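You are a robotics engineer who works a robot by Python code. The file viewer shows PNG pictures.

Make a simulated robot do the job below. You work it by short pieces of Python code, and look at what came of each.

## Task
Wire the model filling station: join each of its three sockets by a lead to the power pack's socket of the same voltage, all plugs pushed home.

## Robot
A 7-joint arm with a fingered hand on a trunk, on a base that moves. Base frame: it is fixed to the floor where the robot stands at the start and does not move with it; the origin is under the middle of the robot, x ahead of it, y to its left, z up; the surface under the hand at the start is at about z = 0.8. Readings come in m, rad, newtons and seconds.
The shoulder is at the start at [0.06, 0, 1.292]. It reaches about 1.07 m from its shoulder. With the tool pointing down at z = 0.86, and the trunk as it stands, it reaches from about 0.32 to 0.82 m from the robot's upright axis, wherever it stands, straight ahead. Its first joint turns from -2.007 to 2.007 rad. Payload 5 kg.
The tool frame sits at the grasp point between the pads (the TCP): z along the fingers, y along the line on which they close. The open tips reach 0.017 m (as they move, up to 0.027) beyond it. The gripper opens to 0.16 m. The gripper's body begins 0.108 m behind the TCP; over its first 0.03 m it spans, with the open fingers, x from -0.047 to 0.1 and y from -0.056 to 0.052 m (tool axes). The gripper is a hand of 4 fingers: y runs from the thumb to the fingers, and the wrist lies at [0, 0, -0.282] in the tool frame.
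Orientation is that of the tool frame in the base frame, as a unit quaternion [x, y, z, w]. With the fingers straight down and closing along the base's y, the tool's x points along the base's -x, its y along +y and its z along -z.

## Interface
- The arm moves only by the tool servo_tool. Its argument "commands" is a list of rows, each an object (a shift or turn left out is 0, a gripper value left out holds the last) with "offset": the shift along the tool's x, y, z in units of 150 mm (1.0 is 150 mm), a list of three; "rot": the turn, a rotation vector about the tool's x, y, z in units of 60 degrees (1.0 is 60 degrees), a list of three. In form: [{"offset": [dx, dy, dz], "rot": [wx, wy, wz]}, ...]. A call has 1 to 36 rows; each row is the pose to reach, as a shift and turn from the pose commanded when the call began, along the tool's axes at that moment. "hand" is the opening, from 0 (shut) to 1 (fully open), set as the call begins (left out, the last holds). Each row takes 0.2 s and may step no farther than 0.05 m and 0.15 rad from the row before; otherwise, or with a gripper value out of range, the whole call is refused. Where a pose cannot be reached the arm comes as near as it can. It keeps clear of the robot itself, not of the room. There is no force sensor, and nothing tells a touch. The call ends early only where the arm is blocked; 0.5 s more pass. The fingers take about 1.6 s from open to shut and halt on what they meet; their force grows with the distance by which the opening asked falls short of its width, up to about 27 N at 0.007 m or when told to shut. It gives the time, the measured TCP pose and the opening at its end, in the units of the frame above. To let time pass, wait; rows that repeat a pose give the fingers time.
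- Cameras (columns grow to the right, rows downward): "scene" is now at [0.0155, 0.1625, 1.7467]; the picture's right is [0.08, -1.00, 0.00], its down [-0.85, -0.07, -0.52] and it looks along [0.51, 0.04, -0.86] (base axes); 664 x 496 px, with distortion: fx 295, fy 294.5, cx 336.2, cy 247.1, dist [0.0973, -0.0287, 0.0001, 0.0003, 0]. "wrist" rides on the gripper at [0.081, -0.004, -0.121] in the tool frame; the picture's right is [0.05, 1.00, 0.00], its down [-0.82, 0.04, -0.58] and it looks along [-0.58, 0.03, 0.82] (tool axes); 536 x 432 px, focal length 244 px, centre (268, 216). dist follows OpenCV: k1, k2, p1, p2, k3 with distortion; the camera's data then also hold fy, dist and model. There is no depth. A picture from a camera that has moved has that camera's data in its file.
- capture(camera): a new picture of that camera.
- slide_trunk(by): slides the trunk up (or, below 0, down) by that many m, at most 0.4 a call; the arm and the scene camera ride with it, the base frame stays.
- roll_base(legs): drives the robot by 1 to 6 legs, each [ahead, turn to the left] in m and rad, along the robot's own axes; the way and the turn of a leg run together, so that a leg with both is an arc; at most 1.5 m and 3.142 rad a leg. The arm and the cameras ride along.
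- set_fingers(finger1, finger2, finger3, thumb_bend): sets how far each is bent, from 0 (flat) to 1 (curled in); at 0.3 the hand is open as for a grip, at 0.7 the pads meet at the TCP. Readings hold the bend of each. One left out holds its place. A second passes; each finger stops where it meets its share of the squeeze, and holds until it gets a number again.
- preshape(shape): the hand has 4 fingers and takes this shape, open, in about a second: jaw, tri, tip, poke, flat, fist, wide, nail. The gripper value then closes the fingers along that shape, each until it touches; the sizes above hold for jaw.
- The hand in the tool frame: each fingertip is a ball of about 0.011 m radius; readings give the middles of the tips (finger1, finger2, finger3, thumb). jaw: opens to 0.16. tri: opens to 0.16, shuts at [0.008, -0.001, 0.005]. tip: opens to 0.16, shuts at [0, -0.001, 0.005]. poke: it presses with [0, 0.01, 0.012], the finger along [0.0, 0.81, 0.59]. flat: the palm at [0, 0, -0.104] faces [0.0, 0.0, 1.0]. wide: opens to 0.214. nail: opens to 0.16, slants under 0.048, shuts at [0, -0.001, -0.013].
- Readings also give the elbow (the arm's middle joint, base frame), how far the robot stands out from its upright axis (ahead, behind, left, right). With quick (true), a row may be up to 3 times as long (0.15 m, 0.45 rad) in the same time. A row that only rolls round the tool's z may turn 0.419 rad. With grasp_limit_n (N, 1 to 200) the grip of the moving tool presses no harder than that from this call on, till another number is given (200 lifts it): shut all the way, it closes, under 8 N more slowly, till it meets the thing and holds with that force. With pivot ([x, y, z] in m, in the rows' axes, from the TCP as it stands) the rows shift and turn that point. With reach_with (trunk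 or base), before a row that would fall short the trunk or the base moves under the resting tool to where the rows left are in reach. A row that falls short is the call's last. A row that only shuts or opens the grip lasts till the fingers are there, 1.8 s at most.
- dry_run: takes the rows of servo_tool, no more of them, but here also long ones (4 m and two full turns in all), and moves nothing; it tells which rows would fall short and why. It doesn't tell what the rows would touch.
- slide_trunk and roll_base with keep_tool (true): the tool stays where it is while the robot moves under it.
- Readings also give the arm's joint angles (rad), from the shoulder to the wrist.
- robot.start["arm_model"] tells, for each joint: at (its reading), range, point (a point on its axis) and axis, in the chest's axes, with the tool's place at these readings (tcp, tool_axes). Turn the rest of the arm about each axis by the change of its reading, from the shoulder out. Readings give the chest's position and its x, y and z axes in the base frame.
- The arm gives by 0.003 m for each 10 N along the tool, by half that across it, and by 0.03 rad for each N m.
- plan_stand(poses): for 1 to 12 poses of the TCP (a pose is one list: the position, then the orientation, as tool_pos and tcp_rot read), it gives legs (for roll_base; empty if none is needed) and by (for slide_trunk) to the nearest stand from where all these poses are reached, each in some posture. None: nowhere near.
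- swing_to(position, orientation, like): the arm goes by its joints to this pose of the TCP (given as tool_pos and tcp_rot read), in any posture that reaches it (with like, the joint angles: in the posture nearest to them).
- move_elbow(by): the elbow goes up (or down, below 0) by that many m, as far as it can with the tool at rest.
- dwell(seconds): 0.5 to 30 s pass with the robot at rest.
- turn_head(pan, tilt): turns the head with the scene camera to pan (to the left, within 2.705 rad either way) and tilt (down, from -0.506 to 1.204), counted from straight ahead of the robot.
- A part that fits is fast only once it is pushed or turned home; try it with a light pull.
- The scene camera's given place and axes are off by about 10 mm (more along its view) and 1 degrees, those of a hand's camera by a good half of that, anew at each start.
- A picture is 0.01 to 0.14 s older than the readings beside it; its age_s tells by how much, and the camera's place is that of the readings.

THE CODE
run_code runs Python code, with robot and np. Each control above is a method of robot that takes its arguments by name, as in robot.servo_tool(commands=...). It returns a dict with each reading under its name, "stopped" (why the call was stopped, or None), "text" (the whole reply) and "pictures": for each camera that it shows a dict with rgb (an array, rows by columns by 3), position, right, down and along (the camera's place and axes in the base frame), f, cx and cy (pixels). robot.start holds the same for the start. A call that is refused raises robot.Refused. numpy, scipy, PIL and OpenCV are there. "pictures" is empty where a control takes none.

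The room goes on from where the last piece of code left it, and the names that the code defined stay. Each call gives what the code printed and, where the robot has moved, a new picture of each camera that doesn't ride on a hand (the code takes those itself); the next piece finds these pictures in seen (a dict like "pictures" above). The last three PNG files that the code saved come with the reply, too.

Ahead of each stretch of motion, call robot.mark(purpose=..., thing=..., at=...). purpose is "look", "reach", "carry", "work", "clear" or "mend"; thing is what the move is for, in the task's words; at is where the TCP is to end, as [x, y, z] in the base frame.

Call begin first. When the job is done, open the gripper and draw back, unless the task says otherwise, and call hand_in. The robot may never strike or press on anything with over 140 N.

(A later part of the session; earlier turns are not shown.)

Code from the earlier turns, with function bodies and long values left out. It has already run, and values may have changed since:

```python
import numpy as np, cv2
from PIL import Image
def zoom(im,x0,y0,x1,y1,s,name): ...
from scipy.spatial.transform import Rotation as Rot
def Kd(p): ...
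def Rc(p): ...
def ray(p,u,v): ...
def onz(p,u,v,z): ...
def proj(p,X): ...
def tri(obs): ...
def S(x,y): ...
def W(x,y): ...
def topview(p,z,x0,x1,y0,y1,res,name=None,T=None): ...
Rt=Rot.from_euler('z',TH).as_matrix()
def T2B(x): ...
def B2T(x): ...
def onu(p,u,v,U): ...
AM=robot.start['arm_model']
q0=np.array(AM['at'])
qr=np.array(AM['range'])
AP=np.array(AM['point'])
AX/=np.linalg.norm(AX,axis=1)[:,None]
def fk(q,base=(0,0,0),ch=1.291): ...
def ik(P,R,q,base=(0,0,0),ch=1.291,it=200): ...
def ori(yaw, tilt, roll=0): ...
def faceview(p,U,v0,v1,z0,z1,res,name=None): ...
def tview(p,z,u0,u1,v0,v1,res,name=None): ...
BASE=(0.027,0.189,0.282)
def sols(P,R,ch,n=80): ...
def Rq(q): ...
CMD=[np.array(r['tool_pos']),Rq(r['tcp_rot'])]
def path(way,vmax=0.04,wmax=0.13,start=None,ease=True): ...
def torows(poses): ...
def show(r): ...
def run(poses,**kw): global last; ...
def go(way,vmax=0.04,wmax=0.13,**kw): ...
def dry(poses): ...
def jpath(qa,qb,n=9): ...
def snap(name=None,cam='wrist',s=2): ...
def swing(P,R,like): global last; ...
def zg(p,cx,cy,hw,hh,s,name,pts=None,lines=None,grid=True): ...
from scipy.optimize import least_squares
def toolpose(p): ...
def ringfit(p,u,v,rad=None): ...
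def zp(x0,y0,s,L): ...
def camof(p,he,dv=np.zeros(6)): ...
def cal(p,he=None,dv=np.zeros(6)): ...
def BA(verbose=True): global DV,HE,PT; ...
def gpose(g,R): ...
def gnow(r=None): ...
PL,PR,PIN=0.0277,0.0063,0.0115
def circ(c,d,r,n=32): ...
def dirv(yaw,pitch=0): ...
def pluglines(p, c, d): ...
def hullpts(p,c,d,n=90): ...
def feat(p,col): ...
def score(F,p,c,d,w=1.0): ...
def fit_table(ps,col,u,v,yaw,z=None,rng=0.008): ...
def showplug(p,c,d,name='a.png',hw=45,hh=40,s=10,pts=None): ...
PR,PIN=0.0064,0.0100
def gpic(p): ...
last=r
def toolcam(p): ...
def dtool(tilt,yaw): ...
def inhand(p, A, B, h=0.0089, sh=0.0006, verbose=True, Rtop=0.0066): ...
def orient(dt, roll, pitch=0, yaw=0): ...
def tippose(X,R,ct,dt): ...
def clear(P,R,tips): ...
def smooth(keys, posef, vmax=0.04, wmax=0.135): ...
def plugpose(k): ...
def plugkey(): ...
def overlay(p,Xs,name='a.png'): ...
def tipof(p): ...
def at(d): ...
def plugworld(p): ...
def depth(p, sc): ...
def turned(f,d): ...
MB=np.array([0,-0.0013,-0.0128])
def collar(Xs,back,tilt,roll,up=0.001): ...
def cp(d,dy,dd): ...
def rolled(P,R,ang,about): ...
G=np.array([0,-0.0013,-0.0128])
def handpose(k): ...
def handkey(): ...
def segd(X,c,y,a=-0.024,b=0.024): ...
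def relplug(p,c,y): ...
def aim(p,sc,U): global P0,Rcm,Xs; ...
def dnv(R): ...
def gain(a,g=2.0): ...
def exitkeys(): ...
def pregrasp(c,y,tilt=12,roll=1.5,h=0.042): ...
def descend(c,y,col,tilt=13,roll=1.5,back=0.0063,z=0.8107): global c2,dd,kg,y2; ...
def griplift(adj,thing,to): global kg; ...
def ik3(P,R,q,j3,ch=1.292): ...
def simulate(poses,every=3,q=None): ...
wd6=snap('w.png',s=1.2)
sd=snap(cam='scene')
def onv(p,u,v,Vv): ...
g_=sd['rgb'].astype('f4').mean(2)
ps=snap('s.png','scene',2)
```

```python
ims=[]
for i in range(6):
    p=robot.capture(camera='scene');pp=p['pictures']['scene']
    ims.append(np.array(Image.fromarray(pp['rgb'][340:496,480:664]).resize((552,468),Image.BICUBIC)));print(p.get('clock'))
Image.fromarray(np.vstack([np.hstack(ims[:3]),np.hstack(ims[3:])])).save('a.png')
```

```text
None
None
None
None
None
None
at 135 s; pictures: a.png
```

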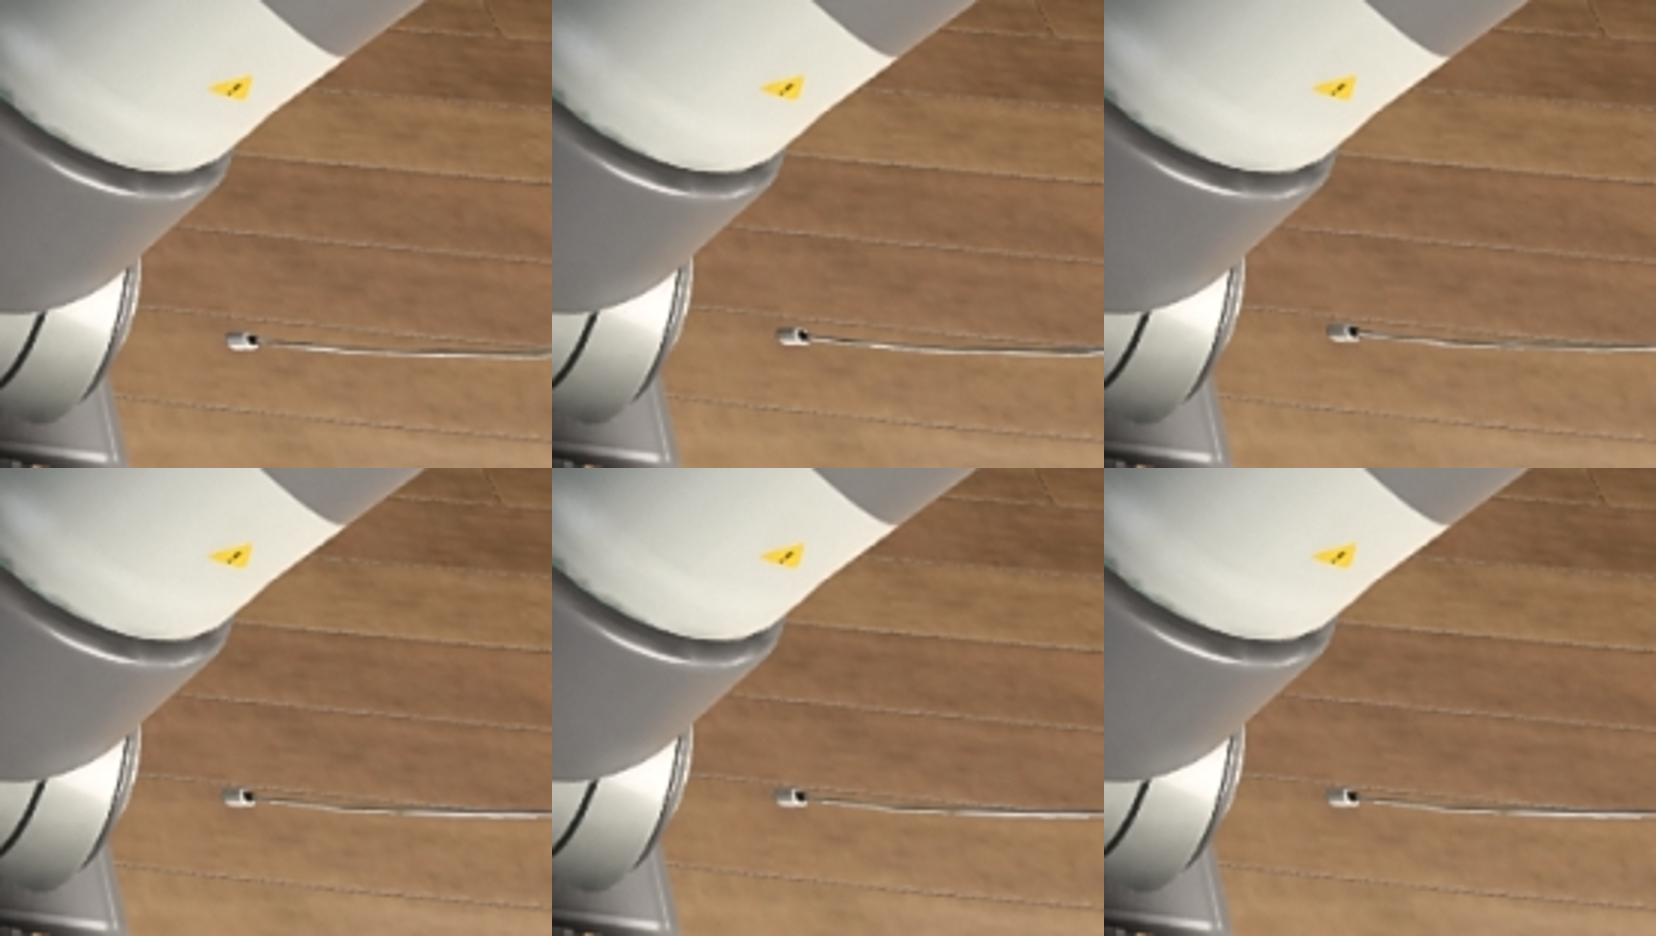

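```python
print(qr,G,MB,PL,PIN)
ps=snap('s.png','scene',2);pw=snap()
ct,dt=inhand(pw,(260,194.5),(259,235.5),h=0.0086,Rtop=0.0066)
P,R=CMD
for s in (0.014,0.035,0.06,0.09): print(B2T(P+R@(ct-dt*s)))
q=cal(ps)
for v in (-0.31,-0.33,-0.35,-0.37): print(v,onv(q,560.7,449.7,v))
zg(pw,259,215,32,40,9,'a.png',lines=pluglines(toolcam(pw),ct,dt))
```

```text
[[-1.9548  1.9548]
 [-0.3142  2.7053]
 [-2.5656  2.5656]
 [ 0.0349  2.5656]
 [-2.8623  2.8623]
 [-2.8623  2.8623]
 [-3.002   3.002 ]] [ 0.     -0.0013 -0.0128] [ 0.     -0.0013 -0.0128] 0.0277 0.01
c [-0.003  -0.0008 -0.0038] tilt,yaw [3.1742 0.7312] tip [-0.0268 -0.0005 -0.0025] front ahead of balls 0.01696692715961779
[ 0.0946 -0.3009  1.4726]
[ 0.1065 -0.3131  1.4603]
[ 0.1205 -0.3277  1.4457]
[ 0.1374 -0.3452  1.4281]
-0.31 [ 0.101  -0.31    0.6769]
-0.33 [ 0.101 -0.33   0.644]
-0.35 [ 0.101 -0.35   0.611]
-0.37 [ 0.1011 -0.37    0.578 ]
at 135 s; pictures: s.png, a.png
```

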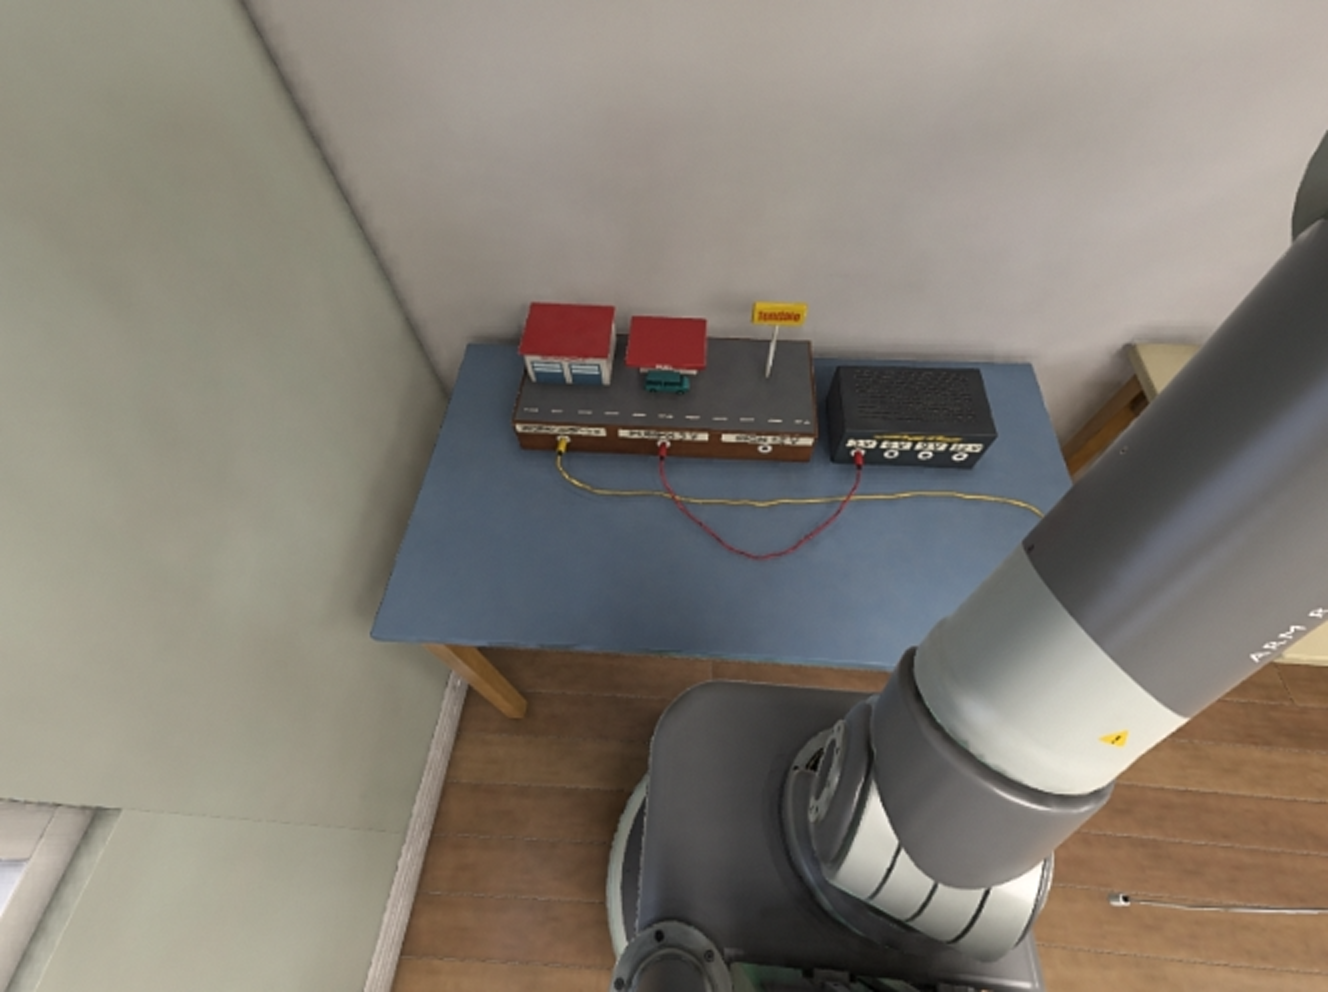

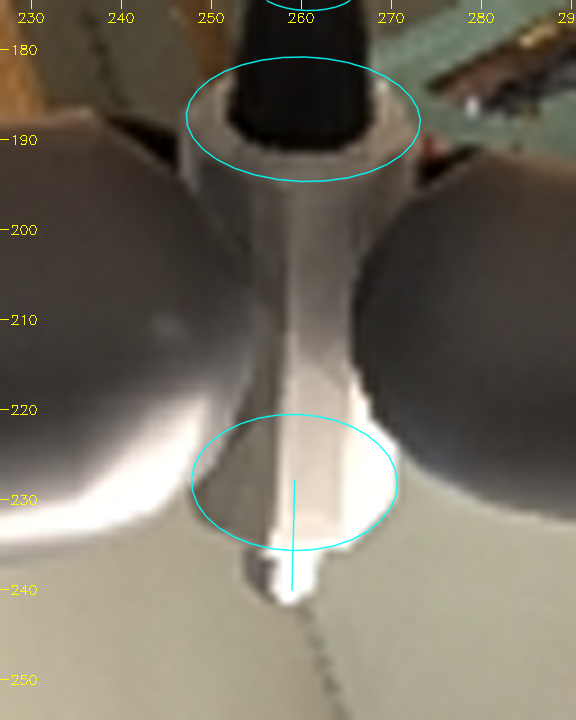

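```python
k0=handkey();print(k0)
keys=[k0,[0.30,-0.22,1.15,115,22,5],[0.47,0,1.0,65,14,12],[0.62,0.16,0.90,18,12,28],[0.705,0.19,0.849,-0.6,4,40]]
qS=simulate(smooth(keys,handpose),6)
P,R=handpose(keys[-1]);print(sols(P,R,1.2914))
# candidates for the top pose
for k in ([0.55,-0.15,1.76,-30,70,0],[0.55,-0.15,1.76,-40,80,0],[0.55,0.0,1.76,-20,80,0],[0.58,0.4,1.76,20,80,0],[0.58,0.4,1.76,10,70,20]):
    P,R=handpose(k);print(k,[np.round(x,2) for x in sols(P,R,1.2914)],B2T(P-0.282*R[:,2]))
```

```text
[  0.095  -0.295   1.485 150.     42.     22.   ]
0 [ 0.36  0.46 -1.27  1.46 -2.83 -1.98 -1.88] [ 0.095 -0.294  1.457] f3 [ 0.029 -0.375  1.526] el [0.3  0.07 1.63] LIMIT
6 [ 0.41  0.6  -1.11  1.68 -2.47 -1.81 -1.71] [ 0.208 -0.262  1.256] f3 [ 0.109 -0.325  1.297] el [0.34 0.04 1.6 ] 
12 [ 0.23  0.7  -1.01  1.96 -2.17 -1.44 -1.36] [ 0.342 -0.173  1.09 ] f3 [ 0.223 -0.177  1.123] el [0.39 0.07 1.57] 
18 [-0.14  0.77 -0.87  2.18 -1.87 -1.17 -0.68] [0.464 0.    0.991] f3 [0.371 0.07  1.034] el [0.43 0.18 1.55] 
24 [-0.17  0.97 -0.54  1.98 -1.52 -1.14  0.16] [0.6   0.155 0.902] f3 [0.585 0.257 0.97 ] el [0.48 0.2  1.48] 
28 [-0.01  1.23 -0.35  1.56 -1.45 -1.26  0.7 ] [0.706 0.199 0.84 ] f3 [0.736 0.282 0.928] el [0.52 0.15 1.39] 
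[array([ 0.2558,  1.1827, -0.    ,  1.5551,  0.7563,  0.987 , -2.9416]), array([ 0.2558,  1.1826, -0.    ,  1.5553, -1.8594, -0.9869,  0.7251])]
[0.55, -0.15, 1.76, -30, 70, 0] [array([ 0.78, -0.31,  0.  ,  1.51,  0.13,  0.9 , -2.17]), array([ 0.78, -0.31, -0.  ,  1.51, -2.53, -0.9 ,  1.44])] [ 0.3316 -0.0224  1.8521]
[0.55, -0.15, 1.76, -40, 80, 0] [array([ 0.61, -0.4 , -0.  ,  1.7 , -0.29,  0.52, -1.55]), array([ 0.61, -0.4 , -0.  ,  1.7 ,  3.12, -0.52,  1.86])] [0.3477 0.0214 1.8067]
[0.55, 0.0, 1.76, -20, 80, 0] [array([ 0.44, -0.58,  0.  ,  1.81,  0.06,  0.61, -1.94]), array([ 0.44, -0.58,  0.  ,  1.81, -2.76, -0.61,  1.52])] [0.3013 0.0919 1.8067]
[0.58, 0.4, 1.76, 20, 80, 0] [array([-0.65, -0.45, -0.  ,  1.73, -0.73,  0.63, -1.18]), array([-0.65, -0.45,  0.  ,  1.73,  2.73, -0.63,  2.28])] [0.3304 0.3105 1.8067]
[0.58, 0.4, 1.76, 10, 70, 20] [array([-0.69, -0.37, -0.  ,  1.57, -0.75,  0.92, -0.95]), array([-0.69, -0.37, -0.  ,  1.57,  2.88, -0.92,  2.68])] [0.3361 0.3263 1.847 ]
at 135 s; pictures: none, as the robot has not moved
```

```python
def segd(a,b,c,d):
    t=np.linspace(0,1,25)[:,None];A=a+(b-a)*t;B_=c+(d-c)*t
    return np.linalg.norm(A[:,None]-B_[None],axis=2).min()
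def chk(poses,every=2):
    q=np.array(last['joint angles'])
    for i,(P,R) in enumerate(poses):
        q,e=ik(P,R,q,BASE,last['chest position'][2]);pt=np.array([B2T(x) for x in fk(q,BASE)[3]])
        tail=B2T(P+R@(ct-dt*0.06));bot=np.r_[tail[:2],B2T(P)[2]-0.90]
        lim='LIMIT' if ((q<qr[:,0]+0.03)|(q>qr[:,1]-0.03)).any() else ''
        if i%every==0 or i==len(poses)-1 or lim: print(i,np.round(q,2),np.round(B2T(P),2),'gz %.2f'%-R[2,2],'plug',np.round(bot,2),'cord-arm %.2f %.2f'%(segd(tail,bot,pt[1],pt[3]),segd(tail,bot,pt[3],pt[5])),'tcp-up %.2f'%segd(B2T(P),B2T(P+R@[0,0.1,0]),pt[1],pt[3]),'el',np.round(pt[3],2),'e%.3f'%e,lim)
    return q
k0=handkey()
keys=[k0,[0.20,-0.21,1.60,122,52,18],[0.30,-0.09,1.72,88,62,8],[0.40,0.04,1.765,60,64,0],[0.52,0.25,1.77,38,60,0],[0.61,0.46,1.75,25,55,0]]
ps_=smooth(keys,handpose);print(len(ps_));q=chk(ps_);dry(ps_)
```

```text
27
0 [ 0.36  0.5  -1.31  1.38 -2.76 -2.12 -1.82] [ 0.1  -0.29  1.49] gz 0.68 plug [ 0.13 -0.32  0.59] cord-arm 0.44 0.28 tcp-up 0.41 el [0.31 0.06 1.63] e0.000 
2 [ 0.45  0.7  -1.48  1.13 -2.13 -2.78 -1.44] [ 0.15 -0.25  1.54] gz 0.63 plug [ 0.17 -0.29  0.64] cord-arm 0.36 0.25 tcp-up 0.34 el [0.35 0.02 1.58] e0.000 
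3 [ 0.48  0.94 -1.86  1.08 -1.53 -3.19 -1.31] [ 0.17 -0.23  1.57] gz 0.61 plug [ 0.19 -0.27  0.67] cord-arm 0.33 0.22 tcp-up 0.31 el [ 0.39 -0.01  1.53] e0.026 LIMIT
4 [ 0.5   1.03 -2.01  1.09 -1.52 -3.19 -1.43] [ 0.19 -0.2   1.59] gz 0.59 plug [ 0.2  -0.24  0.69] cord-arm 0.30 0.20 tcp-up 0.30 el [ 0.41 -0.02  1.5 ] e0.068 LIMIT
5 [ 0.59  1.17 -2.24  1.08 -1.52 -3.2  -1.68] [ 0.21 -0.18  1.62] gz 0.56 plug [ 0.22 -0.22  0.72] cord-arm 0.25 0.17 tcp-up 0.28 el [ 0.41 -0.05  1.47] e0.106 LIMIT
6 [ 0.79  1.32 -2.59  1.07 -1.47 -3.24 -2.07] [ 0.23 -0.16  1.64] gz 0.54 plug [ 0.23 -0.2   0.74] cord-arm 0.17 0.13 tcp-up 0.27 el [ 0.38 -0.11  1.42] e0.131 LIMIT
7 [ 1.15  1.41 -3.07  1.07 -1.46 -3.25 -2.67] [ 0.25 -0.14  1.67] gz 0.51 plug [ 0.25 -0.17  0.77] cord-arm 0.04 0.04 tcp-up 0.28 el [ 0.29 -0.17  1.39] e0.126 LIMIT
8 [ 1.41  1.35 -3.4   1.07 -1.45 -3.27 -3.09] [ 0.27 -0.11  1.69] gz 0.48 plug [ 0.27 -0.15  0.79] cord-arm 0.07 0.08 tcp-up 0.30 el [ 0.2  -0.19  1.41] e0.099 LIMIT
9 [ 1.56  1.24 -3.59  1.04 -1.45 -3.27 -3.32] [ 0.29 -0.08  1.71] gz 0.47 plug [ 0.29 -0.12  0.81] cord-arm 0.13 0.14 tcp-up 0.30 el [ 0.16 -0.18  1.45] e0.069 LIMIT
10 [ 1.63  1.13 -3.7   0.98 -1.47 -3.26 -3.47] [ 0.32 -0.06  1.73] gz 0.46 plug [ 0.31 -0.09  0.83] cord-arm 0.17 0.17 tcp-up 0.29 el [ 0.13 -0.17  1.49] e0.038 LIMIT
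11 [ 1.67  1.01 -3.79  0.9  -1.53 -3.2  -3.62] [ 0.34 -0.03  1.74] gz 0.45 plug [ 0.33 -0.06  0.84] cord-arm 0.20 0.19 tcp-up 0.29 el [ 0.13 -0.14  1.52] e0.008 LIMIT
12 [ 1.63  1.03 -3.66  0.98 -1.26 -3.67 -3.09] [0.37 0.   1.75] gz 0.44 plug [ 0.36 -0.03  0.85] cord-arm 0.22 0.22 tcp-up 0.33 el [ 0.14 -0.14  1.52] e0.000 LIMIT
13 [ 1.63  1.05 -3.59  1.1  -1.17 -3.95 -2.81] [0.39 0.03 1.76] gz 0.44 plug [0.38 0.   0.86] cord-arm 0.24 0.24 tcp-up 0.37 el [ 0.13 -0.15  1.51] e0.000 LIMIT
14 [ 1.62  1.05 -3.56  1.2  -1.14 -4.14 -2.61] [0.41 0.06 1.76] gz 0.44 plug [0.4  0.04 0.86] cord-arm 0.26 0.25 tcp-up 0.40 el [ 0.14 -0.15  1.52] e0.000 LIMIT
15 [ 1.61  1.03 -3.55  1.28 -1.12 -4.29 -2.44] [0.44 0.1  1.76] gz 0.44 plug [0.42 0.07 0.86] cord-arm 0.28 0.26 tcp-up 0.43 el [ 0.14 -0.14  1.52] e0.000 LIMIT
16 [ 1.6   1.   -3.55  1.34 -1.12 -4.4  -2.3 ] [0.46 0.13 1.76] gz 0.45 plug [0.44 0.1  0.86] cord-arm 0.30 0.27 tcp-up 0.45 el [ 0.14 -0.13  1.53] e0.000 LIMIT
17 [ 1.58  0.95 -3.56  1.38 -1.13 -4.49 -2.18] [0.48 0.16 1.76] gz 0.47 plug [0.46 0.14 0.86] cord-arm 0.31 0.27 tcp-up 0.47 el [ 0.15 -0.12  1.55] e0.000 LIMIT
18 [ 1.57  0.89 -3.57  1.4  -1.14 -4.57 -2.06] [0.5  0.2  1.76] gz 0.48 plug [0.47 0.17 0.86] cord-arm 0.33 0.28 tcp-up 0.49 el [ 0.15 -0.11  1.56] e0.000 LIMIT
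19 [ 1.55  0.82 -3.6   1.41 -1.14 -4.63 -1.96] [0.52 0.23 1.76] gz 0.49 plug [0.49 0.21 0.86] cord-arm 0.35 0.28 tcp-up 0.51 el [ 0.16 -0.09  1.58] e0.000 LIMIT
20 [ 1.52  0.74 -3.63  1.4  -1.15 -4.69 -1.87] [0.53 0.27 1.76] gz 0.50 plug [0.51 0.25 0.86] cord-arm 0.37 0.28 tcp-up 0.52 el [ 0.17 -0.06  1.6 ] e0.000 LIMIT
21 [ 1.49  0.66 -3.67  1.39 -1.15 -4.73 -1.79] [0.55 0.3  1.76] gz 0.52 plug [0.52 0.28 0.86] cord-arm 0.40 0.28 tcp-up 0.53 el [ 0.17 -0.04  1.62] e0.000 LIMIT
22 [ 1.45  0.57 -3.72  1.36 -1.15 -4.77 -1.71] [0.57 0.34 1.76] gz 0.53 plug [0.54 0.32 0.86] cord-arm 0.42 0.28 tcp-up 0.53 el [ 0.18 -0.01  1.64] e0.000 LIMIT
23 [ 1.41  0.47 -3.78  1.32 -1.13 -4.8  -1.65] [0.58 0.38 1.76] gz 0.54 plug [0.55 0.36 0.86] cord-arm 0.45 0.28 tcp-up 0.54 el [0.19 0.03 1.65] e0.000 LIMIT
24 [ 1.35  0.37 -3.88  1.26 -1.09 -4.83 -1.61] [0.6  0.41 1.75] gz 0.55 plug [0.57 0.39 0.85] cord-arm 0.48 0.28 tcp-up 0.54 el [0.19 0.07 1.66] e0.000 LIMIT
25 [ 1.27  0.25 -4.02  1.19 -1.   -4.86 -1.59] [0.61 0.45 1.75] gz 0.57 plug [0.58 0.43 0.85] cord-arm 0.50 0.28 tcp-up 0.55 el [0.19 0.11 1.67] e0.000 LIMIT
26 [ 1.23  0.19 -4.12  1.15 -0.93 -4.87 -1.6 ] [0.62 0.47 1.74] gz 0.57 plug [0.58 0.45 0.84] cord-arm 0.51 0.28 tcp-up 0.55 el [0.19 0.13 1.68] e0.000 LIMIT
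would fall short: row 4, 5, 6, 7, 8, 9, 10, 11, 12, 13, 14, 15, 16, 17, 18, 19, 20, 21, 22, 23, 24, 25, 26, 27 (row 4: joint 6 at its end (1 is at the shoulder); short by 0.028 m and 0.105 rad; another posture of the arm reaches the last pose; with reach_with the robot looks for a place from which the rows are in reach)
fingertips at the last pose, as now bent (base frame): [[0.38, 0.688, 1.716], [0.439, 0.631, 1.749], [0.406, 0.712, 1.764], [0.456, 0.609, 1.75]]
at 135 s; pictures: scene
```

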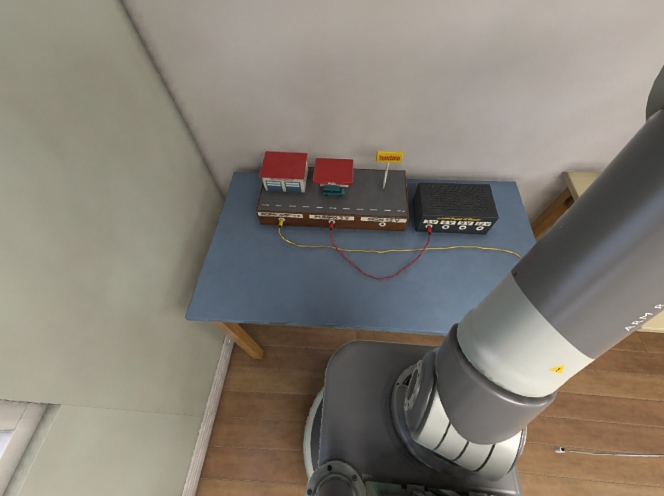

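```python
AXn=np.array(AX);APn=np.array(AP);TA=np.array(AM['tool_axes']).T;TC=np.array(AM['tcp'])
def rod(a,th):
    K=np.array([[0,-a[2],a[1]],[a[2],0,-a[0]],[-a[1],a[0],0]])
    return np.eye(3)+np.sin(th)[:,None,None]*K+(1-np.cos(th))[:,None,None]*(K@K)
def fkv(Q,ch=1.2914):
    # many postures at once, in the table frame
    n=len(Q);R=np.tile(Rt.T@Rot.from_euler('z',BASE[2]).as_matrix(),(n,1,1));t=np.tile(B2T([BASE[0],BASE[1],ch]),(n,1));pt=[];axs=[]
    for i in range(7):
        pt.append(R@APn[i]+t);axs.append(R@AXn[i]);Ri=rod(AXn[i],Q[:,i]-q0[i])
        t=t+np.einsum('nij,nj->ni',R,APn[i]-Ri@APn[i]);R=R@Ri
    return R@TC+t,R@TA,np.stack(pt,1),np.stack(axs,1)
def mom(R):
    c=np.clip(-R[:,2,0],-1,1);th=np.arccos(c);s=np.maximum(np.sin(th),1e-3)
    return (2*np.sin(th/2)*0.035+0.025*s)*np.abs(R[:,2,2])/s
qn=np.array(last['joint angles']);Pn,Rn,ptn,_=fkv(qn[None]);M0=mom(Rn)[0];print(Pn,M0,ptn.round(2),Rn.round(2))
from scipy.interpolate import CubicSpline
ts=np.linspace(0,1,41)
def traj(x): return CubicSpline(np.linspace(0,1,6),np.vstack([qn,x.reshape(5,7)]),bc_type='natural')(ts)
def resid(x,mx):
    Q=traj(x);P,R,pt,_=fkv(Q);pos=lambda a:np.maximum(a,0)
    tail=P+R[:,:,0]*0.05
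    need=0.95+0.81*np.clip((tail[:,0]-0.24)/0.08,0,1)
    r=[np.diff(Q,axis=0).ravel()*1.0,np.diff(P,axis=0).ravel()*6,pos(mom(R)/M0-mx)*5,pos(need-P[:,2])*10*(tail[:,0]>0.24),
       pos(Q-(qr[:,1]-0.08))[4:].ravel()*10,pos(qr[:,0]+0.08-Q)[4:].ravel()*10,pos(0.42-np.hypot(P[:,0]-0.1,P[:,1]-0.17))*20,pos(0.5-Q[:,3])*5,
       (P[-1]-[0.61,0.46,1.755])*30,(Q[-1,2]+0.3)*1.0*np.ones(1),pos(P[:,2]-1.80)*10,(R[-1,:,1]-[-0.42,0.9,0])*0.5]
    return np.concatenate(r)
qe=np.array([-0.6,0.0,-0.3,1.0,-2.6,-0.9,1.9])
for mx in (1.0,1.15,1.3,1.5):
    x0=np.array([qn+(qe-qn)*t for t in np.linspace(0,1,6)[1:]]).ravel()
    s=least_squares(resid,x0,args=(mx,),max_nfev=80);Q=traj(s.x);P,R,pt,_=fkv(Q);print(mx,s.cost)
    for i in range(0,41,4):print('  ',Q[i].round(2),P[i].round(2),'z',R[i,:,2].round(2),'tail',R[i,:,0].round(2),'M %.2f'%(mom(R)[i]/M0))
```

```text
[[ 0.0854 -0.2936  1.4756]] 0.04420759188586859 [[[ 0.14  0.17  1.19]
  [ 0.14  0.17  1.29]
  [ 0.19  0.15  1.4 ]
  [ 0.29  0.07  1.64]
  [ 0.3  -0.05  1.67]
  [ 0.29 -0.32  1.67]
  [ 0.24 -0.31  1.62]]] [[[ 0.52 -0.46 -0.72]
  [-0.59 -0.8   0.09]
  [-0.62  0.37 -0.69]]]
1.0 1.1270887977870554
   [ 0.34  0.44 -1.29  1.44 -2.87 -1.98 -1.89] [ 0.09 -0.29  1.48] z [-0.72  0.09 -0.69] tail [ 0.52 -0.59 -0.62] M 1.00
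   [ 0.11  0.54 -1.53  1.16 -2.78 -2.14 -1.41] [ 0.18 -0.29  1.62] z [-0.79 -0.14 -0.59] tail [ 0.33 -0.92 -0.22] M 0.93
   [-0.06  0.67 -1.73  0.92 -2.74 -2.23 -0.88] [ 0.28 -0.24  1.73] z [-0.85 -0.36 -0.4 ] tail [ 0.2 -0.9  0.4] M 0.79
   [-0.17  0.82 -1.85  0.75 -2.76 -2.22 -0.3 ] [ 0.4  -0.17  1.78] z [-0.84 -0.52 -0.14] tail [ 0.1  -0.41  0.91] M 0.60
   [-0.31  0.84 -1.82  0.65 -2.78 -2.13  0.26] [ 0.5  -0.13  1.8 ] z [-0.66 -0.75 -0.07] tail [-0.21  0.09  0.97] M 0.53
   [-0.56  0.61 -1.61  0.61 -2.74 -2.    0.69] [ 0.58 -0.08  1.8 ] z [-0.11 -0.94 -0.34] tail [-0.75 -0.15  0.65] M 0.83
   [-0.8   0.28 -1.3   0.65 -2.65 -1.88  0.99] [0.65 0.02 1.8 ] z [ 0.53 -0.61 -0.59] tail [-0.74 -0.67  0.03] M 1.00
   [-0.86  0.05 -0.98  0.77 -2.58 -1.77  1.2 ] [0.66 0.12 1.8 ] z [ 0.75 -0.12 -0.65] tail [-0.49 -0.75 -0.43] M 0.97
   [-0.83 -0.06 -0.71  0.91 -2.53 -1.68  1.36] [0.65 0.23 1.78] z [ 0.75  0.2  -0.64] tail [-0.38 -0.66 -0.65] M 0.91
   [-0.81 -0.08 -0.51  1.   -2.51 -1.58  1.53] [0.63 0.34 1.77] z [ 0.68  0.39 -0.62] tail [-0.37 -0.55 -0.75] M 0.87
   [-0.82 -0.05 -0.34  1.05 -2.5  -1.48  1.72] [0.61 0.46 1.76] z [ 0.6   0.53 -0.6 ] tail [-0.43 -0.43 -0.8 ] M 0.85
1.15 1.089376592141935
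   [ 0.34  0.44 -1.29  1.44 -2.87 -1.98 -1.89] [ 0.09 -0.29  1.48] z [-0.72  0.09 -0.69] tail [ 0.52 -0.59 -0.62] M 1.00
   [ 0.13  0.54 -1.5   1.18 -2.78 -2.15 -1.42] [ 0.18 -0.29  1.6 ] z [-0.8  -0.11 -0.59] tail [ 0.33 -0.9  -0.27] M 0.92
   [-0.04  0.66 -1.68  0.94 -2.74 -2.26 -0.88] [ 0.28 -0.24  1.71] z [-0.86 -0.31 -0.41] tail [ 0.17 -0.93  0.33] M 0.80
   [-0.12  0.81 -1.81  0.75 -2.76 -2.26 -0.26] [ 0.39 -0.18  1.78] z [-0.87 -0.48 -0.16] tail [ 0.07 -0.43  0.9 ] M 0.65
   [-0.25  0.82 -1.77  0.63 -2.78 -2.2   0.3 ] [ 0.49 -0.14  1.8 ] z [-0.7  -0.71 -0.09] tail [-0.21  0.09  0.97] M 0.66
   [-0.51  0.57 -1.52  0.57 -2.74 -2.13  0.67] [ 0.56 -0.09  1.8 ] z [-0.17 -0.91 -0.38] tail [-0.69 -0.16  0.71] M 0.99
   [-0.74  0.22 -1.16  0.62 -2.67 -2.03  0.9 ] [0.61 0.01 1.8 ] z [ 0.48 -0.59 -0.64] tail [-0.67 -0.73  0.17] M 1.15
   [-0.79 -0.01 -0.84  0.78 -2.6  -1.87  1.08] [0.63 0.12 1.8 ] z [ 0.73 -0.1  -0.68] tail [-0.41 -0.86 -0.31] M 1.05
   [-0.76 -0.12 -0.6   0.97 -2.56 -1.69  1.25] [0.63 0.23 1.78] z [ 0.73  0.22 -0.64] tail [-0.3  -0.75 -0.59] M 0.93
   [-0.76 -0.13 -0.44  1.07 -2.54 -1.53  1.43] [0.62 0.34 1.77] z [ 0.68  0.42 -0.6 ] tail [-0.3  -0.59 -0.75] M 0.85
   [-0.8  -0.09 -0.32  1.13 -2.52 -1.37  1.63] [0.61 0.46 1.76] z [ 0.61  0.56 -0.56] tail [-0.38 -0.42 -0.83] M 0.78
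1.3 1.0151665379651342
   [ 0.34  0.44 -1.29  1.44 -2.87 -1.98 -1.89] [ 0.09 -0.29  1.48] z [-0.72  0.09 -0.69] tail [ 0.52 -0.59 -0.62] M 1.00
   [ 0.12  0.54 -1.48  1.22 -2.78 -2.21 -1.31] [ 0.17 -0.28  1.59] z [-0.82 -0.04 -0.58] tail [ 0.25 -0.93 -0.28] M 0.89
   [-0.05  0.66 -1.65  1.01 -2.74 -2.37 -0.71] [ 0.27 -0.22  1.69] z [-0.89 -0.2  -0.4 ] tail [ 0.06 -0.94  0.34] M 0.78
   [-0.15  0.79 -1.77  0.81 -2.76 -2.42 -0.09] [ 0.36 -0.16  1.76] z [-0.92 -0.35 -0.17] tail [-0.01 -0.43  0.9 ] M 0.71
   [-0.28  0.81 -1.74  0.66 -2.78 -2.43  0.44] [ 0.45 -0.1   1.79] z [-0.81 -0.58 -0.09] tail [-0.19  0.1   0.98] M 0.77
   [-0.55  0.6  -1.49  0.55 -2.73 -2.43  0.78] [ 0.52 -0.04  1.8 ] z [-0.36 -0.87 -0.34] tail [-0.59 -0.07  0.8 ] M 1.05
   [-0.8   0.31 -1.16  0.54 -2.65 -2.38  1.  ] [0.57 0.05 1.8 ] z [ 0.27 -0.72 -0.63] tail [-0.65 -0.62  0.43] M 1.30
   [-0.89  0.12 -0.88  0.61 -2.59 -2.24  1.2 ] [0.6  0.15 1.79] z [ 0.59 -0.31 -0.74] tail [-0.48 -0.88 -0.01] M 1.25
   [-0.88  0.03 -0.66  0.73 -2.55 -2.06  1.41] [0.61 0.25 1.78] z [ 0.67  0.02 -0.75] tail [-0.39 -0.84 -0.37] M 1.14
   [-0.85  0.02 -0.49  0.81 -2.52 -1.87  1.62] [0.61 0.35 1.77] z [ 0.65  0.26 -0.72] tail [-0.39 -0.69 -0.6 ] M 1.04
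   [-0.83  0.04 -0.34  0.88 -2.5  -1.68  1.83] [0.61 0.46 1.76] z [ 0.59  0.44 -0.68] tail [-0.47 -0.5  -0.73] M 0.96
1.5 0.9875953841851783
   [ 0.34  0.44 -1.29  1.44 -2.87 -1.98 -1.89] [ 0.09 -0.29  1.48] z [-0.72  0.09 -0.69] tail [ 0.52 -0.59 -0.62] M 1.00
   [ 0.12  0.54 -1.49  1.22 -2.78 -2.19 -1.31] [ 0.17 -0.28  1.59] z [-0.81 -0.05 -0.58] tail [ 0.25 -0.93 -0.27] M 0.91
   [-0.05  0.65 -1.65  1.01 -2.74 -2.34 -0.71] [ 0.26 -0.23  1.69] z [-0.88 -0.22 -0.42] tail [ 0.06 -0.93  0.36] M 0.83
   [-0.16  0.76 -1.76  0.83 -2.76 -2.4  -0.09] [ 0.35 -0.17  1.77] z [-0.9  -0.37 -0.22] tail [-0.04 -0.44  0.9 ] M 0.90
   [-0.3   0.78 -1.75  0.68 -2.78 -2.44  0.43] [ 0.43 -0.1   1.8 ] z [-0.81 -0.57 -0.13] tail [-0.2   0.07  0.98] M 1.01
   [-0.56  0.65 -1.57  0.6  -2.73 -2.53  0.76] [ 0.49 -0.03  1.8 ] z [-0.51 -0.81 -0.27] tail [-0.48  0.01  0.88] M 1.03
   [-0.82  0.46 -1.3   0.55 -2.65 -2.59  0.99] [0.54 0.06 1.79] z [-0.04 -0.86 -0.51] tail [-0.6  -0.39  0.7 ] M 1.33
   [-0.95  0.31 -1.04  0.52 -2.58 -2.55  1.26] [0.58 0.15 1.78] z [ 0.36 -0.64 -0.67] tail [-0.59 -0.72  0.37] M 1.33
   [-0.97  0.24 -0.8   0.5  -2.52 -2.42  1.54] [0.6  0.25 1.78] z [ 0.58 -0.32 -0.75] tail [-0.53 -0.84 -0.05] M 1.24
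   [-0.92  0.22 -0.58  0.51 -2.47 -2.25  1.81] [0.61 0.36 1.77] z [ 0.64 -0.01 -0.77] tail [-0.5  -0.77 -0.4 ] M 1.16
   [-0.84  0.23 -0.37  0.54 -2.42 -2.06  2.07] [0.61 0.46 1.76] z [ 0.59  0.26 -0.76] tail [-0.55 -0.56 -0.62] M 1.10
at 135 s; pictures: none, as the robot has not moved
```

```python
def resid2(x,mx):
    Q=traj(x);P,R,pt,_=fkv(Q)
    return np.r_[resid(x,mx),np.maximum(R[:,2,0]+0.25,0)*6]
for mx in (1.0,1.2,1.4):
    x0=np.array([[0.5,0.6,-1.1,1.5,-2.3,-2.1,-1.5],[0.7,0.4,-0.9,1.3,-2.0,-2.0,-0.8],[0.5,0.1,-0.6,1.1,-2.2,-1.7,0.4],[0,0,-0.4,1.1,-2.5,-1.3,1.3],qe]).ravel()
    s=least_squares(resid2,x0,args=(mx,),max_nfev=150);Q=traj(s.x);P,R,pt,_=fkv(Q);print(mx,s.cost)
    for i in range(0,41,4):print('  ',Q[i].round(2),P[i].round(2),'z',R[i,:,2].round(2),'tail',R[i,:,0].round(2),'M %.2f'%(mom(R)[i]/M0),pt[i,3].round(2))
```

```text
1.0 1.5000745024708846
   [ 0.34  0.44 -1.29  1.44 -2.87 -1.98 -1.89] [ 0.09 -0.29  1.48] z [-0.72  0.09 -0.69] tail [ 0.52 -0.59 -0.62] M 1.00 [0.29 0.07 1.64]
   [ 0.67  0.62 -0.91  1.37 -2.3  -2.49 -1.4 ] [ 0.17 -0.26  1.36] z [-0.54  0.49 -0.68] tail [ 0.43 -0.53 -0.73] M 0.96 [ 0.31 -0.01  1.59]
   [ 0.96  0.62 -0.66  1.39 -1.75 -2.77 -1.  ] [ 0.21 -0.23  1.3 ] z [-0.12  0.71 -0.69] tail [ 0.46 -0.58 -0.67] M 0.99 [ 0.26 -0.05  1.59]
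   [ 1.16  0.34 -0.62  1.58 -1.23 -2.69 -0.75] [ 0.27 -0.23  1.4 ] z [ 0.63  0.47 -0.61] tail [ 0.27 -0.88 -0.4 ] M 0.93 [0.18 0.02 1.65]
   [ 1.2  -0.   -0.67  1.76 -0.85 -2.43 -0.62] [ 0.29 -0.23  1.61] z [ 0.99  0.05 -0.14] tail [ 0.01 -0.97 -0.26] M 0.22 [0.13 0.13 1.68]
   [ 1.   -0.16 -0.68  1.77 -0.69 -2.24 -0.55] [ 0.33 -0.18  1.74] z [0.98 0.09 0.19] tail [ 0.14 -0.96 -0.25] M 0.30 [0.1  0.18 1.68]
   [ 0.68 -0.2  -0.64  1.76 -0.63 -2.16 -0.53] [ 0.43 -0.09  1.79] z [0.87 0.39 0.3 ] tail [ 0.46 -0.85 -0.25] M 0.48 [0.09 0.18 1.68]
   [ 0.36 -0.23 -0.55  1.86 -0.55 -2.15 -0.56] [0.5  0.04 1.79] z [0.64 0.66 0.39] tail [ 0.76 -0.59 -0.27] M 0.61 [0.08 0.17 1.68]
   [ 0.07 -0.22 -0.45  1.99 -0.43 -2.12 -0.62] [0.54 0.18 1.77] z [0.39 0.77 0.5 ] tail [ 0.91 -0.24 -0.33] M 0.77 [0.09 0.16 1.68]
   [-0.22 -0.15 -0.35  2.02 -0.27 -1.98 -0.66] [0.58 0.31 1.77] z [0.25 0.74 0.63] tail [ 0.88  0.09 -0.46] M 0.93 [0.13 0.15 1.68]
   [-0.51 -0.02 -0.25  2.   -0.1  -1.76 -0.7 ] [0.61 0.46 1.76] z [0.26 0.67 0.69] tail [ 0.69  0.37 -0.62] M 1.00 [0.17 0.18 1.68]
1.2 1.3411190684485588
   [ 0.34  0.44 -1.29  1.44 -2.87 -1.98 -1.89] [ 0.09 -0.29  1.48] z [-0.72  0.09 -0.69] tail [ 0.52 -0.59 -0.62] M 1.00 [0.29 0.07 1.64]
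   [ 0.68  0.5  -0.94  1.41 -2.21 -2.46 -1.32] [ 0.17 -0.25  1.38] z [-0.35  0.47 -0.81] tail [ 0.44 -0.68 -0.59] M 1.18 [0.28 0.01 1.62]
   [ 0.95  0.42 -0.72  1.42 -1.65 -2.69 -0.86] [ 0.23 -0.23  1.37] z [ 0.13  0.56 -0.82] tail [ 0.36 -0.8  -0.48] M 1.22 [0.23 0.   1.63]
   [ 1.06  0.15 -0.69  1.5  -1.29 -2.51 -0.6 ] [ 0.29 -0.23  1.5 ] z [ 0.71  0.25 -0.66] tail [ 0.08 -0.96 -0.29] M 1.02 [0.16 0.08 1.67]
   [ 1.01 -0.12 -0.72  1.57 -1.11 -2.21 -0.47] [ 0.31 -0.21  1.69] z [ 0.97 -0.01 -0.25] tail [-0.07 -0.96 -0.26] M 0.39 [0.11 0.17 1.68]
   [ 0.8  -0.22 -0.68  1.53 -1.06 -2.07 -0.39] [ 0.38 -0.14  1.77] z [ 0.99  0.15 -0.08] tail [ 0.12 -0.95 -0.28] M 0.12 [0.09 0.19 1.68]
   [ 0.53 -0.21 -0.58  1.5  -1.07 -2.04 -0.32] [ 0.48 -0.03  1.78] z [ 0.88  0.47 -0.09] tail [ 0.42 -0.85 -0.32] M 0.13 [0.09 0.18 1.68]
   [ 0.29 -0.22 -0.5   1.58 -1.06 -1.99 -0.26] [0.54 0.09 1.78] z [ 0.7   0.71 -0.05] tail [ 0.62 -0.64 -0.45] M 0.07 [0.09 0.17 1.68]
   [ 0.07 -0.24 -0.42  1.69 -1.02 -1.85 -0.2 ] [0.57 0.21 1.77] z [0.52 0.85 0.06] tail [ 0.68 -0.36 -0.64] M 0.09 [0.09 0.16 1.68]
   [-0.16 -0.22 -0.33  1.78 -0.96 -1.6  -0.15] [0.6  0.33 1.77] z [0.4  0.9  0.19] tail [ 0.56 -0.07 -0.82] M 0.27 [0.1  0.15 1.68]
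   [-0.39 -0.17 -0.24  1.84 -0.89 -1.3  -0.1 ] [0.61 0.46 1.76] z [0.36 0.89 0.27] tail [ 0.29  0.16 -0.94] M 0.36 [0.12 0.15 1.68]
1.4 1.1063893322055822
   [ 0.34  0.44 -1.29  1.44 -2.87 -1.98 -1.89] [ 0.09 -0.29  1.48] z [-0.72  0.09 -0.69] tail [ 0.52 -0.59 -0.62] M 1.00 [0.29 0.07 1.64]
   [ 0.52  0.44 -1.12  1.39 -2.36 -2.35 -1.37] [ 0.15 -0.26  1.43] z [-0.44  0.32 -0.84] tail [ 0.4  -0.77 -0.5 ] M 1.25 [0.28 0.05 1.63]
   [ 0.67  0.35 -1.02  1.39 -1.89 -2.54 -0.92] [ 0.2  -0.24  1.42] z [-0.02  0.38 -0.92] tail [ 0.24 -0.9  -0.37] M 1.41 [0.24 0.05 1.65]
   [ 0.76  0.12 -1.03  1.49 -1.49 -2.45 -0.63] [ 0.25 -0.23  1.5 ] z [ 0.59  0.19 -0.78] tail [-0.02 -0.97 -0.25] M 1.23 [0.17 0.1  1.67]
   [ 0.74 -0.11 -1.04  1.59 -1.18 -2.25 -0.49] [ 0.27 -0.22  1.64] z [ 0.95 -0.01 -0.32] tail [-0.1  -0.95 -0.29] M 0.49 [0.1  0.16 1.68]
   [ 0.6  -0.21 -0.98  1.6  -0.98 -2.14 -0.46] [ 0.34 -0.18  1.75] z [0.99 0.12 0.  ] tail [ 0.12 -0.95 -0.29] M 0.01 [0.08 0.18 1.67]
   [ 0.39 -0.22 -0.86  1.63 -0.85 -2.11 -0.49] [ 0.44 -0.08  1.79] z [0.89 0.43 0.15] tail [ 0.46 -0.85 -0.25] M 0.23 [0.08 0.17 1.67]
   [ 0.16 -0.23 -0.72  1.77 -0.71 -2.12 -0.52] [0.5  0.05 1.78] z [0.65 0.71 0.28] tail [ 0.76 -0.59 -0.28] M 0.43 [0.08 0.16 1.67]
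   [-0.07 -0.22 -0.58  1.92 -0.55 -2.09 -0.57] [0.54 0.19 1.77] z [0.38 0.82 0.43] tail [ 0.9  -0.23 -0.36] M 0.66 [0.09 0.15 1.68]
   [-0.3  -0.15 -0.43  1.99 -0.35 -1.95 -0.62] [0.58 0.32 1.77] z [0.24 0.77 0.59] tail [ 0.87  0.1  -0.49] M 0.87 [0.13 0.15 1.68]
   [-0.53 -0.03 -0.28  1.99 -0.13 -1.75 -0.68] [0.61 0.46 1.76] z [0.25 0.69 0.68] tail [ 0.68  0.38 -0.63] M 0.98 [0.17 0.18 1.68]
at 135 s; pictures: none, as the robot has not moved
```

```python
Rend=Rt.T@ori(28,70,10)
def resid3(x,mx):
    Q=traj(x);P,R,pt,_=fkv(Q)
    return np.r_[resid(x,mx),np.maximum(R[:,2,0]+0.25,0)*6,(R[-1]-Rend).ravel()*1.5,np.maximum(-0.12-Q[:,1],0)*5,np.maximum(-2.55-Q[:,5],0)*5,np.maximum(1.42-P[:,2],0)*3,np.maximum(P[:,2]-1.775,0)*10]
x0=np.array([[0.95,0.42,-0.72,1.42,-1.65,-2.69,-0.86],[1.01,-0.12,-0.72,1.57,-1.11,-2.21,-0.47],[0.53,-0.21,-0.58,1.5,-1.07,-2.04,-0.32],[0.07,-0.2,-0.42,1.5,-1.3,-1.5,0.2],[-0.5,-0.1,-0.3,1.3,-1.8,-1.0,0.9]]).ravel()
s=least_squares(resid3,x0,args=(1.25,),max_nfev=200);Q=traj(s.x);P,R,pt,_=fkv(Q);print(s.cost)
for i in range(0,41,4):print('  ',Q[i].round(2),P[i].round(2),'z',R[i,:,2].round(2),'tail',R[i,:,0].round(2),'M %.2f'%(mom(R)[i]/M0),pt[i,3].round(2))
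way=[(T2B(P[i]),Rt@R[i]) for i in range(1,41)]
ps_=path(way,vmax=0.036,wmax=0.13);print(len(ps_));q=chk(ps_)
if len(ps_)<=36:dry(ps_)
```

```text
1.6161693003016777
   [ 0.34  0.44 -1.29  1.44 -2.87 -1.98 -1.89] [ 0.09 -0.29  1.48] z [-0.72  0.09 -0.69] tail [ 0.52 -0.59 -0.62] M 1.00 [0.29 0.07 1.64]
   [ 0.66  0.44 -0.93  1.45 -2.27 -2.37 -1.21] [ 0.17 -0.25  1.37] z [-0.33  0.42 -0.84] tail [ 0.35 -0.77 -0.53] M 1.24 [0.27 0.03 1.63]
   [ 0.9   0.35 -0.69  1.44 -1.77 -2.56 -0.61] [ 0.25 -0.23  1.39] z [ 0.13  0.49 -0.86] tail [ 0.08 -0.87 -0.49] M 1.27 [0.22 0.03 1.64]
   [ 1.01  0.12 -0.66  1.41 -1.45 -2.45 -0.15] [ 0.3  -0.24  1.52] z [ 0.61  0.21 -0.76] tail [-0.27 -0.85 -0.45] M 1.14 [0.16 0.09 1.67]
   [ 0.95 -0.08 -0.68  1.3  -1.34 -2.27  0.2 ] [ 0.32 -0.2   1.69] z [ 0.84 -0.02 -0.54] tail [-0.37 -0.76 -0.54] M 0.80 [0.12 0.16 1.68]
   [ 0.7  -0.13 -0.62  1.09 -1.44 -2.25  0.51] [ 0.4  -0.13  1.77] z [ 0.82  0.04 -0.58] tail [-0.34 -0.77 -0.53] M 0.85 [0.11 0.17 1.68]
   [ 0.38 -0.09 -0.49  0.91 -1.67 -2.28  0.81] [ 0.49 -0.02  1.78] z [ 0.7   0.12 -0.71] tail [-0.33 -0.82 -0.47] M 1.05 [0.14 0.15 1.68]
   [ 0.07 -0.08 -0.36  0.87 -1.92 -2.18  1.1 ] [0.55 0.1  1.77] z [ 0.64  0.2  -0.74] tail [-0.35 -0.78 -0.51] M 1.09 [0.15 0.16 1.68]
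   [-0.21 -0.1  -0.27  0.95 -2.17 -1.95  1.39] [0.59 0.22 1.77] z [ 0.63  0.3  -0.72] tail [-0.41 -0.65 -0.64] M 1.03 [0.14 0.16 1.68]
   [-0.46 -0.12 -0.21  1.07 -2.42 -1.62  1.68] [0.61 0.34 1.76] z [ 0.65  0.41 -0.64] tail [-0.49 -0.42 -0.76] M 0.90 [0.14 0.16 1.68]
   [-0.7  -0.13 -0.17  1.2  -2.68 -1.25  1.98] [0.61 0.46 1.76] z [ 0.68  0.52 -0.52] tail [-0.53 -0.15 -0.84] M 0.73 [0.14 0.16 1.68]
42
0 [ 0.37  0.47 -1.29  1.44 -2.78 -2.02 -1.85] [ 0.09 -0.29  1.46] gz 0.72 plug [ 0.13 -0.32  0.56] cord-arm 0.45 0.28 tcp-up 0.42 el [0.3  0.07 1.63] e0.000 
2 [ 0.43  0.54 -1.28  1.45 -2.47 -2.18 -1.65] [ 0.13 -0.27  1.41] gz 0.80 plug [ 0.16 -0.31  0.51] cord-arm 0.43 0.28 tcp-up 0.39 el [0.31 0.05 1.62] e0.000 
4 [ 0.49  0.59 -1.26  1.44 -2.14 -2.37 -1.39] [ 0.17 -0.25  1.38] gz 0.84 plug [ 0.19 -0.29  0.48] cord-arm 0.40 0.27 tcp-up 0.36 el [0.32 0.03 1.61] e0.000 
6 [ 0.56  0.58 -1.21  1.44 -1.82 -2.58 -1.06] [ 0.21 -0.23  1.37] gz 0.86 plug [ 0.22 -0.28  0.47] cord-arm 0.39 0.27 tcp-up 0.33 el [0.31 0.02 1.61] e0.000 
8 [ 0.64  0.49 -1.11  1.44 -1.57 -2.7  -0.7 ] [ 0.24 -0.23  1.38] gz 0.86 plug [ 0.25 -0.28  0.48] cord-arm 0.38 0.26 tcp-up 0.33 el [0.28 0.02 1.62] e0.000 
10 [ 0.7   0.39 -1.04  1.43 -1.42 -2.71 -0.44] [ 0.27 -0.23  1.42] gz 0.85 plug [ 0.26 -0.28  0.52] cord-arm 0.39 0.27 tcp-up 0.33 el [0.24 0.04 1.64] e0.000 
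12 [ 0.72  0.27 -1.02  1.42 -1.34 -2.65 -0.25] [ 0.28 -0.23  1.47] gz 0.82 plug [ 0.27 -0.29  0.57] cord-arm 0.40 0.27 tcp-up 0.32 el [0.21 0.06 1.66] e0.000 
14 [ 0.7   0.15 -1.04  1.4  -1.31 -2.53 -0.1 ] [ 0.3  -0.24  1.54] gz 0.74 plug [ 0.28 -0.29  0.64] cord-arm 0.42 0.27 tcp-up 0.32 el [0.18 0.09 1.67] e0.000 
16 [ 0.64  0.02 -1.05  1.37 -1.35 -2.38  0.02] [ 0.31 -0.23  1.61] gz 0.65 plug [ 0.28 -0.28  0.71] cord-arm 0.43 0.27 tcp-up 0.33 el [0.14 0.13 1.68] e0.000 
18 [ 0.6  -0.1  -0.99  1.32 -1.43 -2.23  0.14] [ 0.32 -0.21  1.68] gz 0.56 plug [ 0.29 -0.26  0.78] cord-arm 0.45 0.28 tcp-up 0.34 el [0.11 0.15 1.68] e0.000 
20 [ 0.57 -0.16 -0.89  1.23 -1.48 -2.17  0.3 ] [ 0.34 -0.18  1.73] gz 0.52 plug [ 0.32 -0.22  0.83] cord-arm 0.43 0.28 tcp-up 0.35 el [0.09 0.17 1.68] e0.000 
22 [ 0.51 -0.16 -0.78  1.11 -1.52 -2.2   0.48] [ 0.39 -0.13  1.76] gz 0.57 plug [ 0.36 -0.18  0.86] cord-arm 0.42 0.27 tcp-up 0.34 el [0.1  0.16 1.68] e0.000 
24 [ 0.44 -0.12 -0.66  1.   -1.58 -2.25  0.64] [ 0.44 -0.08  1.77] gz 0.64 plug [ 0.41 -0.13  0.87] cord-arm 0.41 0.27 tcp-up 0.33 el [0.12 0.16 1.68] e0.000 
26 [ 0.36 -0.09 -0.53  0.92 -1.66 -2.28  0.79] [ 0.48 -0.03  1.78] gz 0.70 plug [ 0.46 -0.08  0.88] cord-arm 0.40 0.27 tcp-up 0.32 el [0.13 0.15 1.68] e0.000 
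28 [ 0.28 -0.08 -0.39  0.87 -1.77 -2.26  0.94] [0.52 0.03 1.78] gz 0.73 plug [ 0.5  -0.02  0.88] cord-arm 0.39 0.26 tcp-up 0.32 el [0.14 0.16 1.68] e0.000 
30 [ 0.21 -0.08 -0.25  0.87 -1.89 -2.19  1.09] [0.55 0.1  1.77] gz 0.74 plug [0.53 0.05 0.87] cord-arm 0.40 0.26 tcp-up 0.34 el [0.15 0.16 1.68] e0.000 
32 [ 0.14 -0.09 -0.12  0.9  -2.01 -2.08  1.25] [0.57 0.16 1.77] gz 0.73 plug [0.55 0.12 0.87] cord-arm 0.40 0.27 tcp-up 0.37 el [0.15 0.17 1.68] e0.000 
34 [ 0.08 -0.1  -0.    0.96 -2.13 -1.93  1.4 ] [0.59 0.23 1.77] gz 0.71 plug [0.56 0.19 0.87] cord-arm 0.42 0.27 tcp-up 0.41 el [0.14 0.17 1.68] e0.000 
36 [ 0.04 -0.11  0.11  1.03 -2.25 -1.75  1.56] [0.6  0.3  1.76] gz 0.67 plug [0.57 0.27 0.86] cord-arm 0.44 0.28 tcp-up 0.46 el [0.14 0.18 1.68] e0.000 
38 [ 0.   -0.13  0.23  1.1  -2.36 -1.54  1.71] [0.61 0.37 1.76] gz 0.61 plug [0.58 0.35 0.86] cord-arm 0.47 0.28 tcp-up 0.51 el [0.13 0.18 1.68] e0.000 
40 [-0.03 -0.14  0.34  1.18 -2.47 -1.32  1.85] [0.61 0.44 1.76] gz 0.54 plug [0.58 0.43 0.86] cord-arm 0.51 0.28 tcp-up 0.56 el [0.12 0.18 1.68] e0.000 
41 [-0.03 -0.14  0.36  1.2  -2.49 -1.27  1.88] [0.61 0.46 1.76] gz 0.52 plug [0.58 0.45 0.86] cord-arm 0.52 0.28 tcp-up 0.57 el [0.12 0.19 1.68] e0.000
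at 135 s; pictures: none, as the robot has not moved
```

```python
wayA=way[:18]+[(T2B([0.345,-0.18,1.76]),way[18][1])]
psA=path(wayA,vmax=0.036,wmax=0.13);print(len(psA));q=chk(psA,4);dry(psA)
```

```text
23
0 [ 0.37  0.47 -1.29  1.44 -2.78 -2.02 -1.85] [ 0.09 -0.29  1.46] gz 0.72 plug [ 0.13 -0.32  0.56] cord-arm 0.45 0.28 tcp-up 0.42 el [0.3  0.07 1.63] e0.000 
4 [ 0.49  0.59 -1.26  1.44 -2.15 -2.37 -1.4 ] [ 0.17 -0.25  1.38] gz 0.84 plug [ 0.19 -0.29  0.48] cord-arm 0.40 0.27 tcp-up 0.36 el [0.32 0.03 1.61] e0.000 
8 [ 0.64  0.5  -1.12  1.44 -1.58 -2.7  -0.72] [ 0.24 -0.23  1.38] gz 0.86 plug [ 0.25 -0.28  0.48] cord-arm 0.38 0.26 tcp-up 0.33 el [0.28 0.02 1.62] e0.000 
12 [ 0.72  0.28 -1.02  1.42 -1.34 -2.66 -0.27] [ 0.28 -0.23  1.46] gz 0.82 plug [ 0.27 -0.29  0.56] cord-arm 0.40 0.27 tcp-up 0.32 el [0.21 0.06 1.66] e0.000 
16 [ 0.65  0.04 -1.05  1.37 -1.34 -2.4   0.01] [ 0.31 -0.23  1.6 ] gz 0.66 plug [ 0.28 -0.28  0.7 ] cord-arm 0.43 0.27 tcp-up 0.33 el [0.15 0.12 1.68] e0.000 
20 [ 0.57 -0.15 -0.91  1.25 -1.47 -2.17  0.28] [ 0.34 -0.18  1.73] gz 0.52 plug [ 0.31 -0.23  0.83] cord-arm 0.43 0.28 tcp-up 0.35 el [0.09 0.17 1.68] e0.000 
22 [ 0.48 -0.   -1.16  1.03 -1.06 -2.51  0.55] [ 0.34 -0.18  1.76] gz 0.55 plug [ 0.32 -0.22  0.86] cord-arm 0.40 0.27 tcp-up 0.30 el [0.14 0.13 1.68] e0.000 
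every row is in reach
fingertips at the last pose, as now bent (base frame): [[0.327, -0.047, 1.682], [0.367, -0.067, 1.758], [0.333, 0.003, 1.714], [0.382, -0.081, 1.777]]
at 135 s; pictures: scene
```

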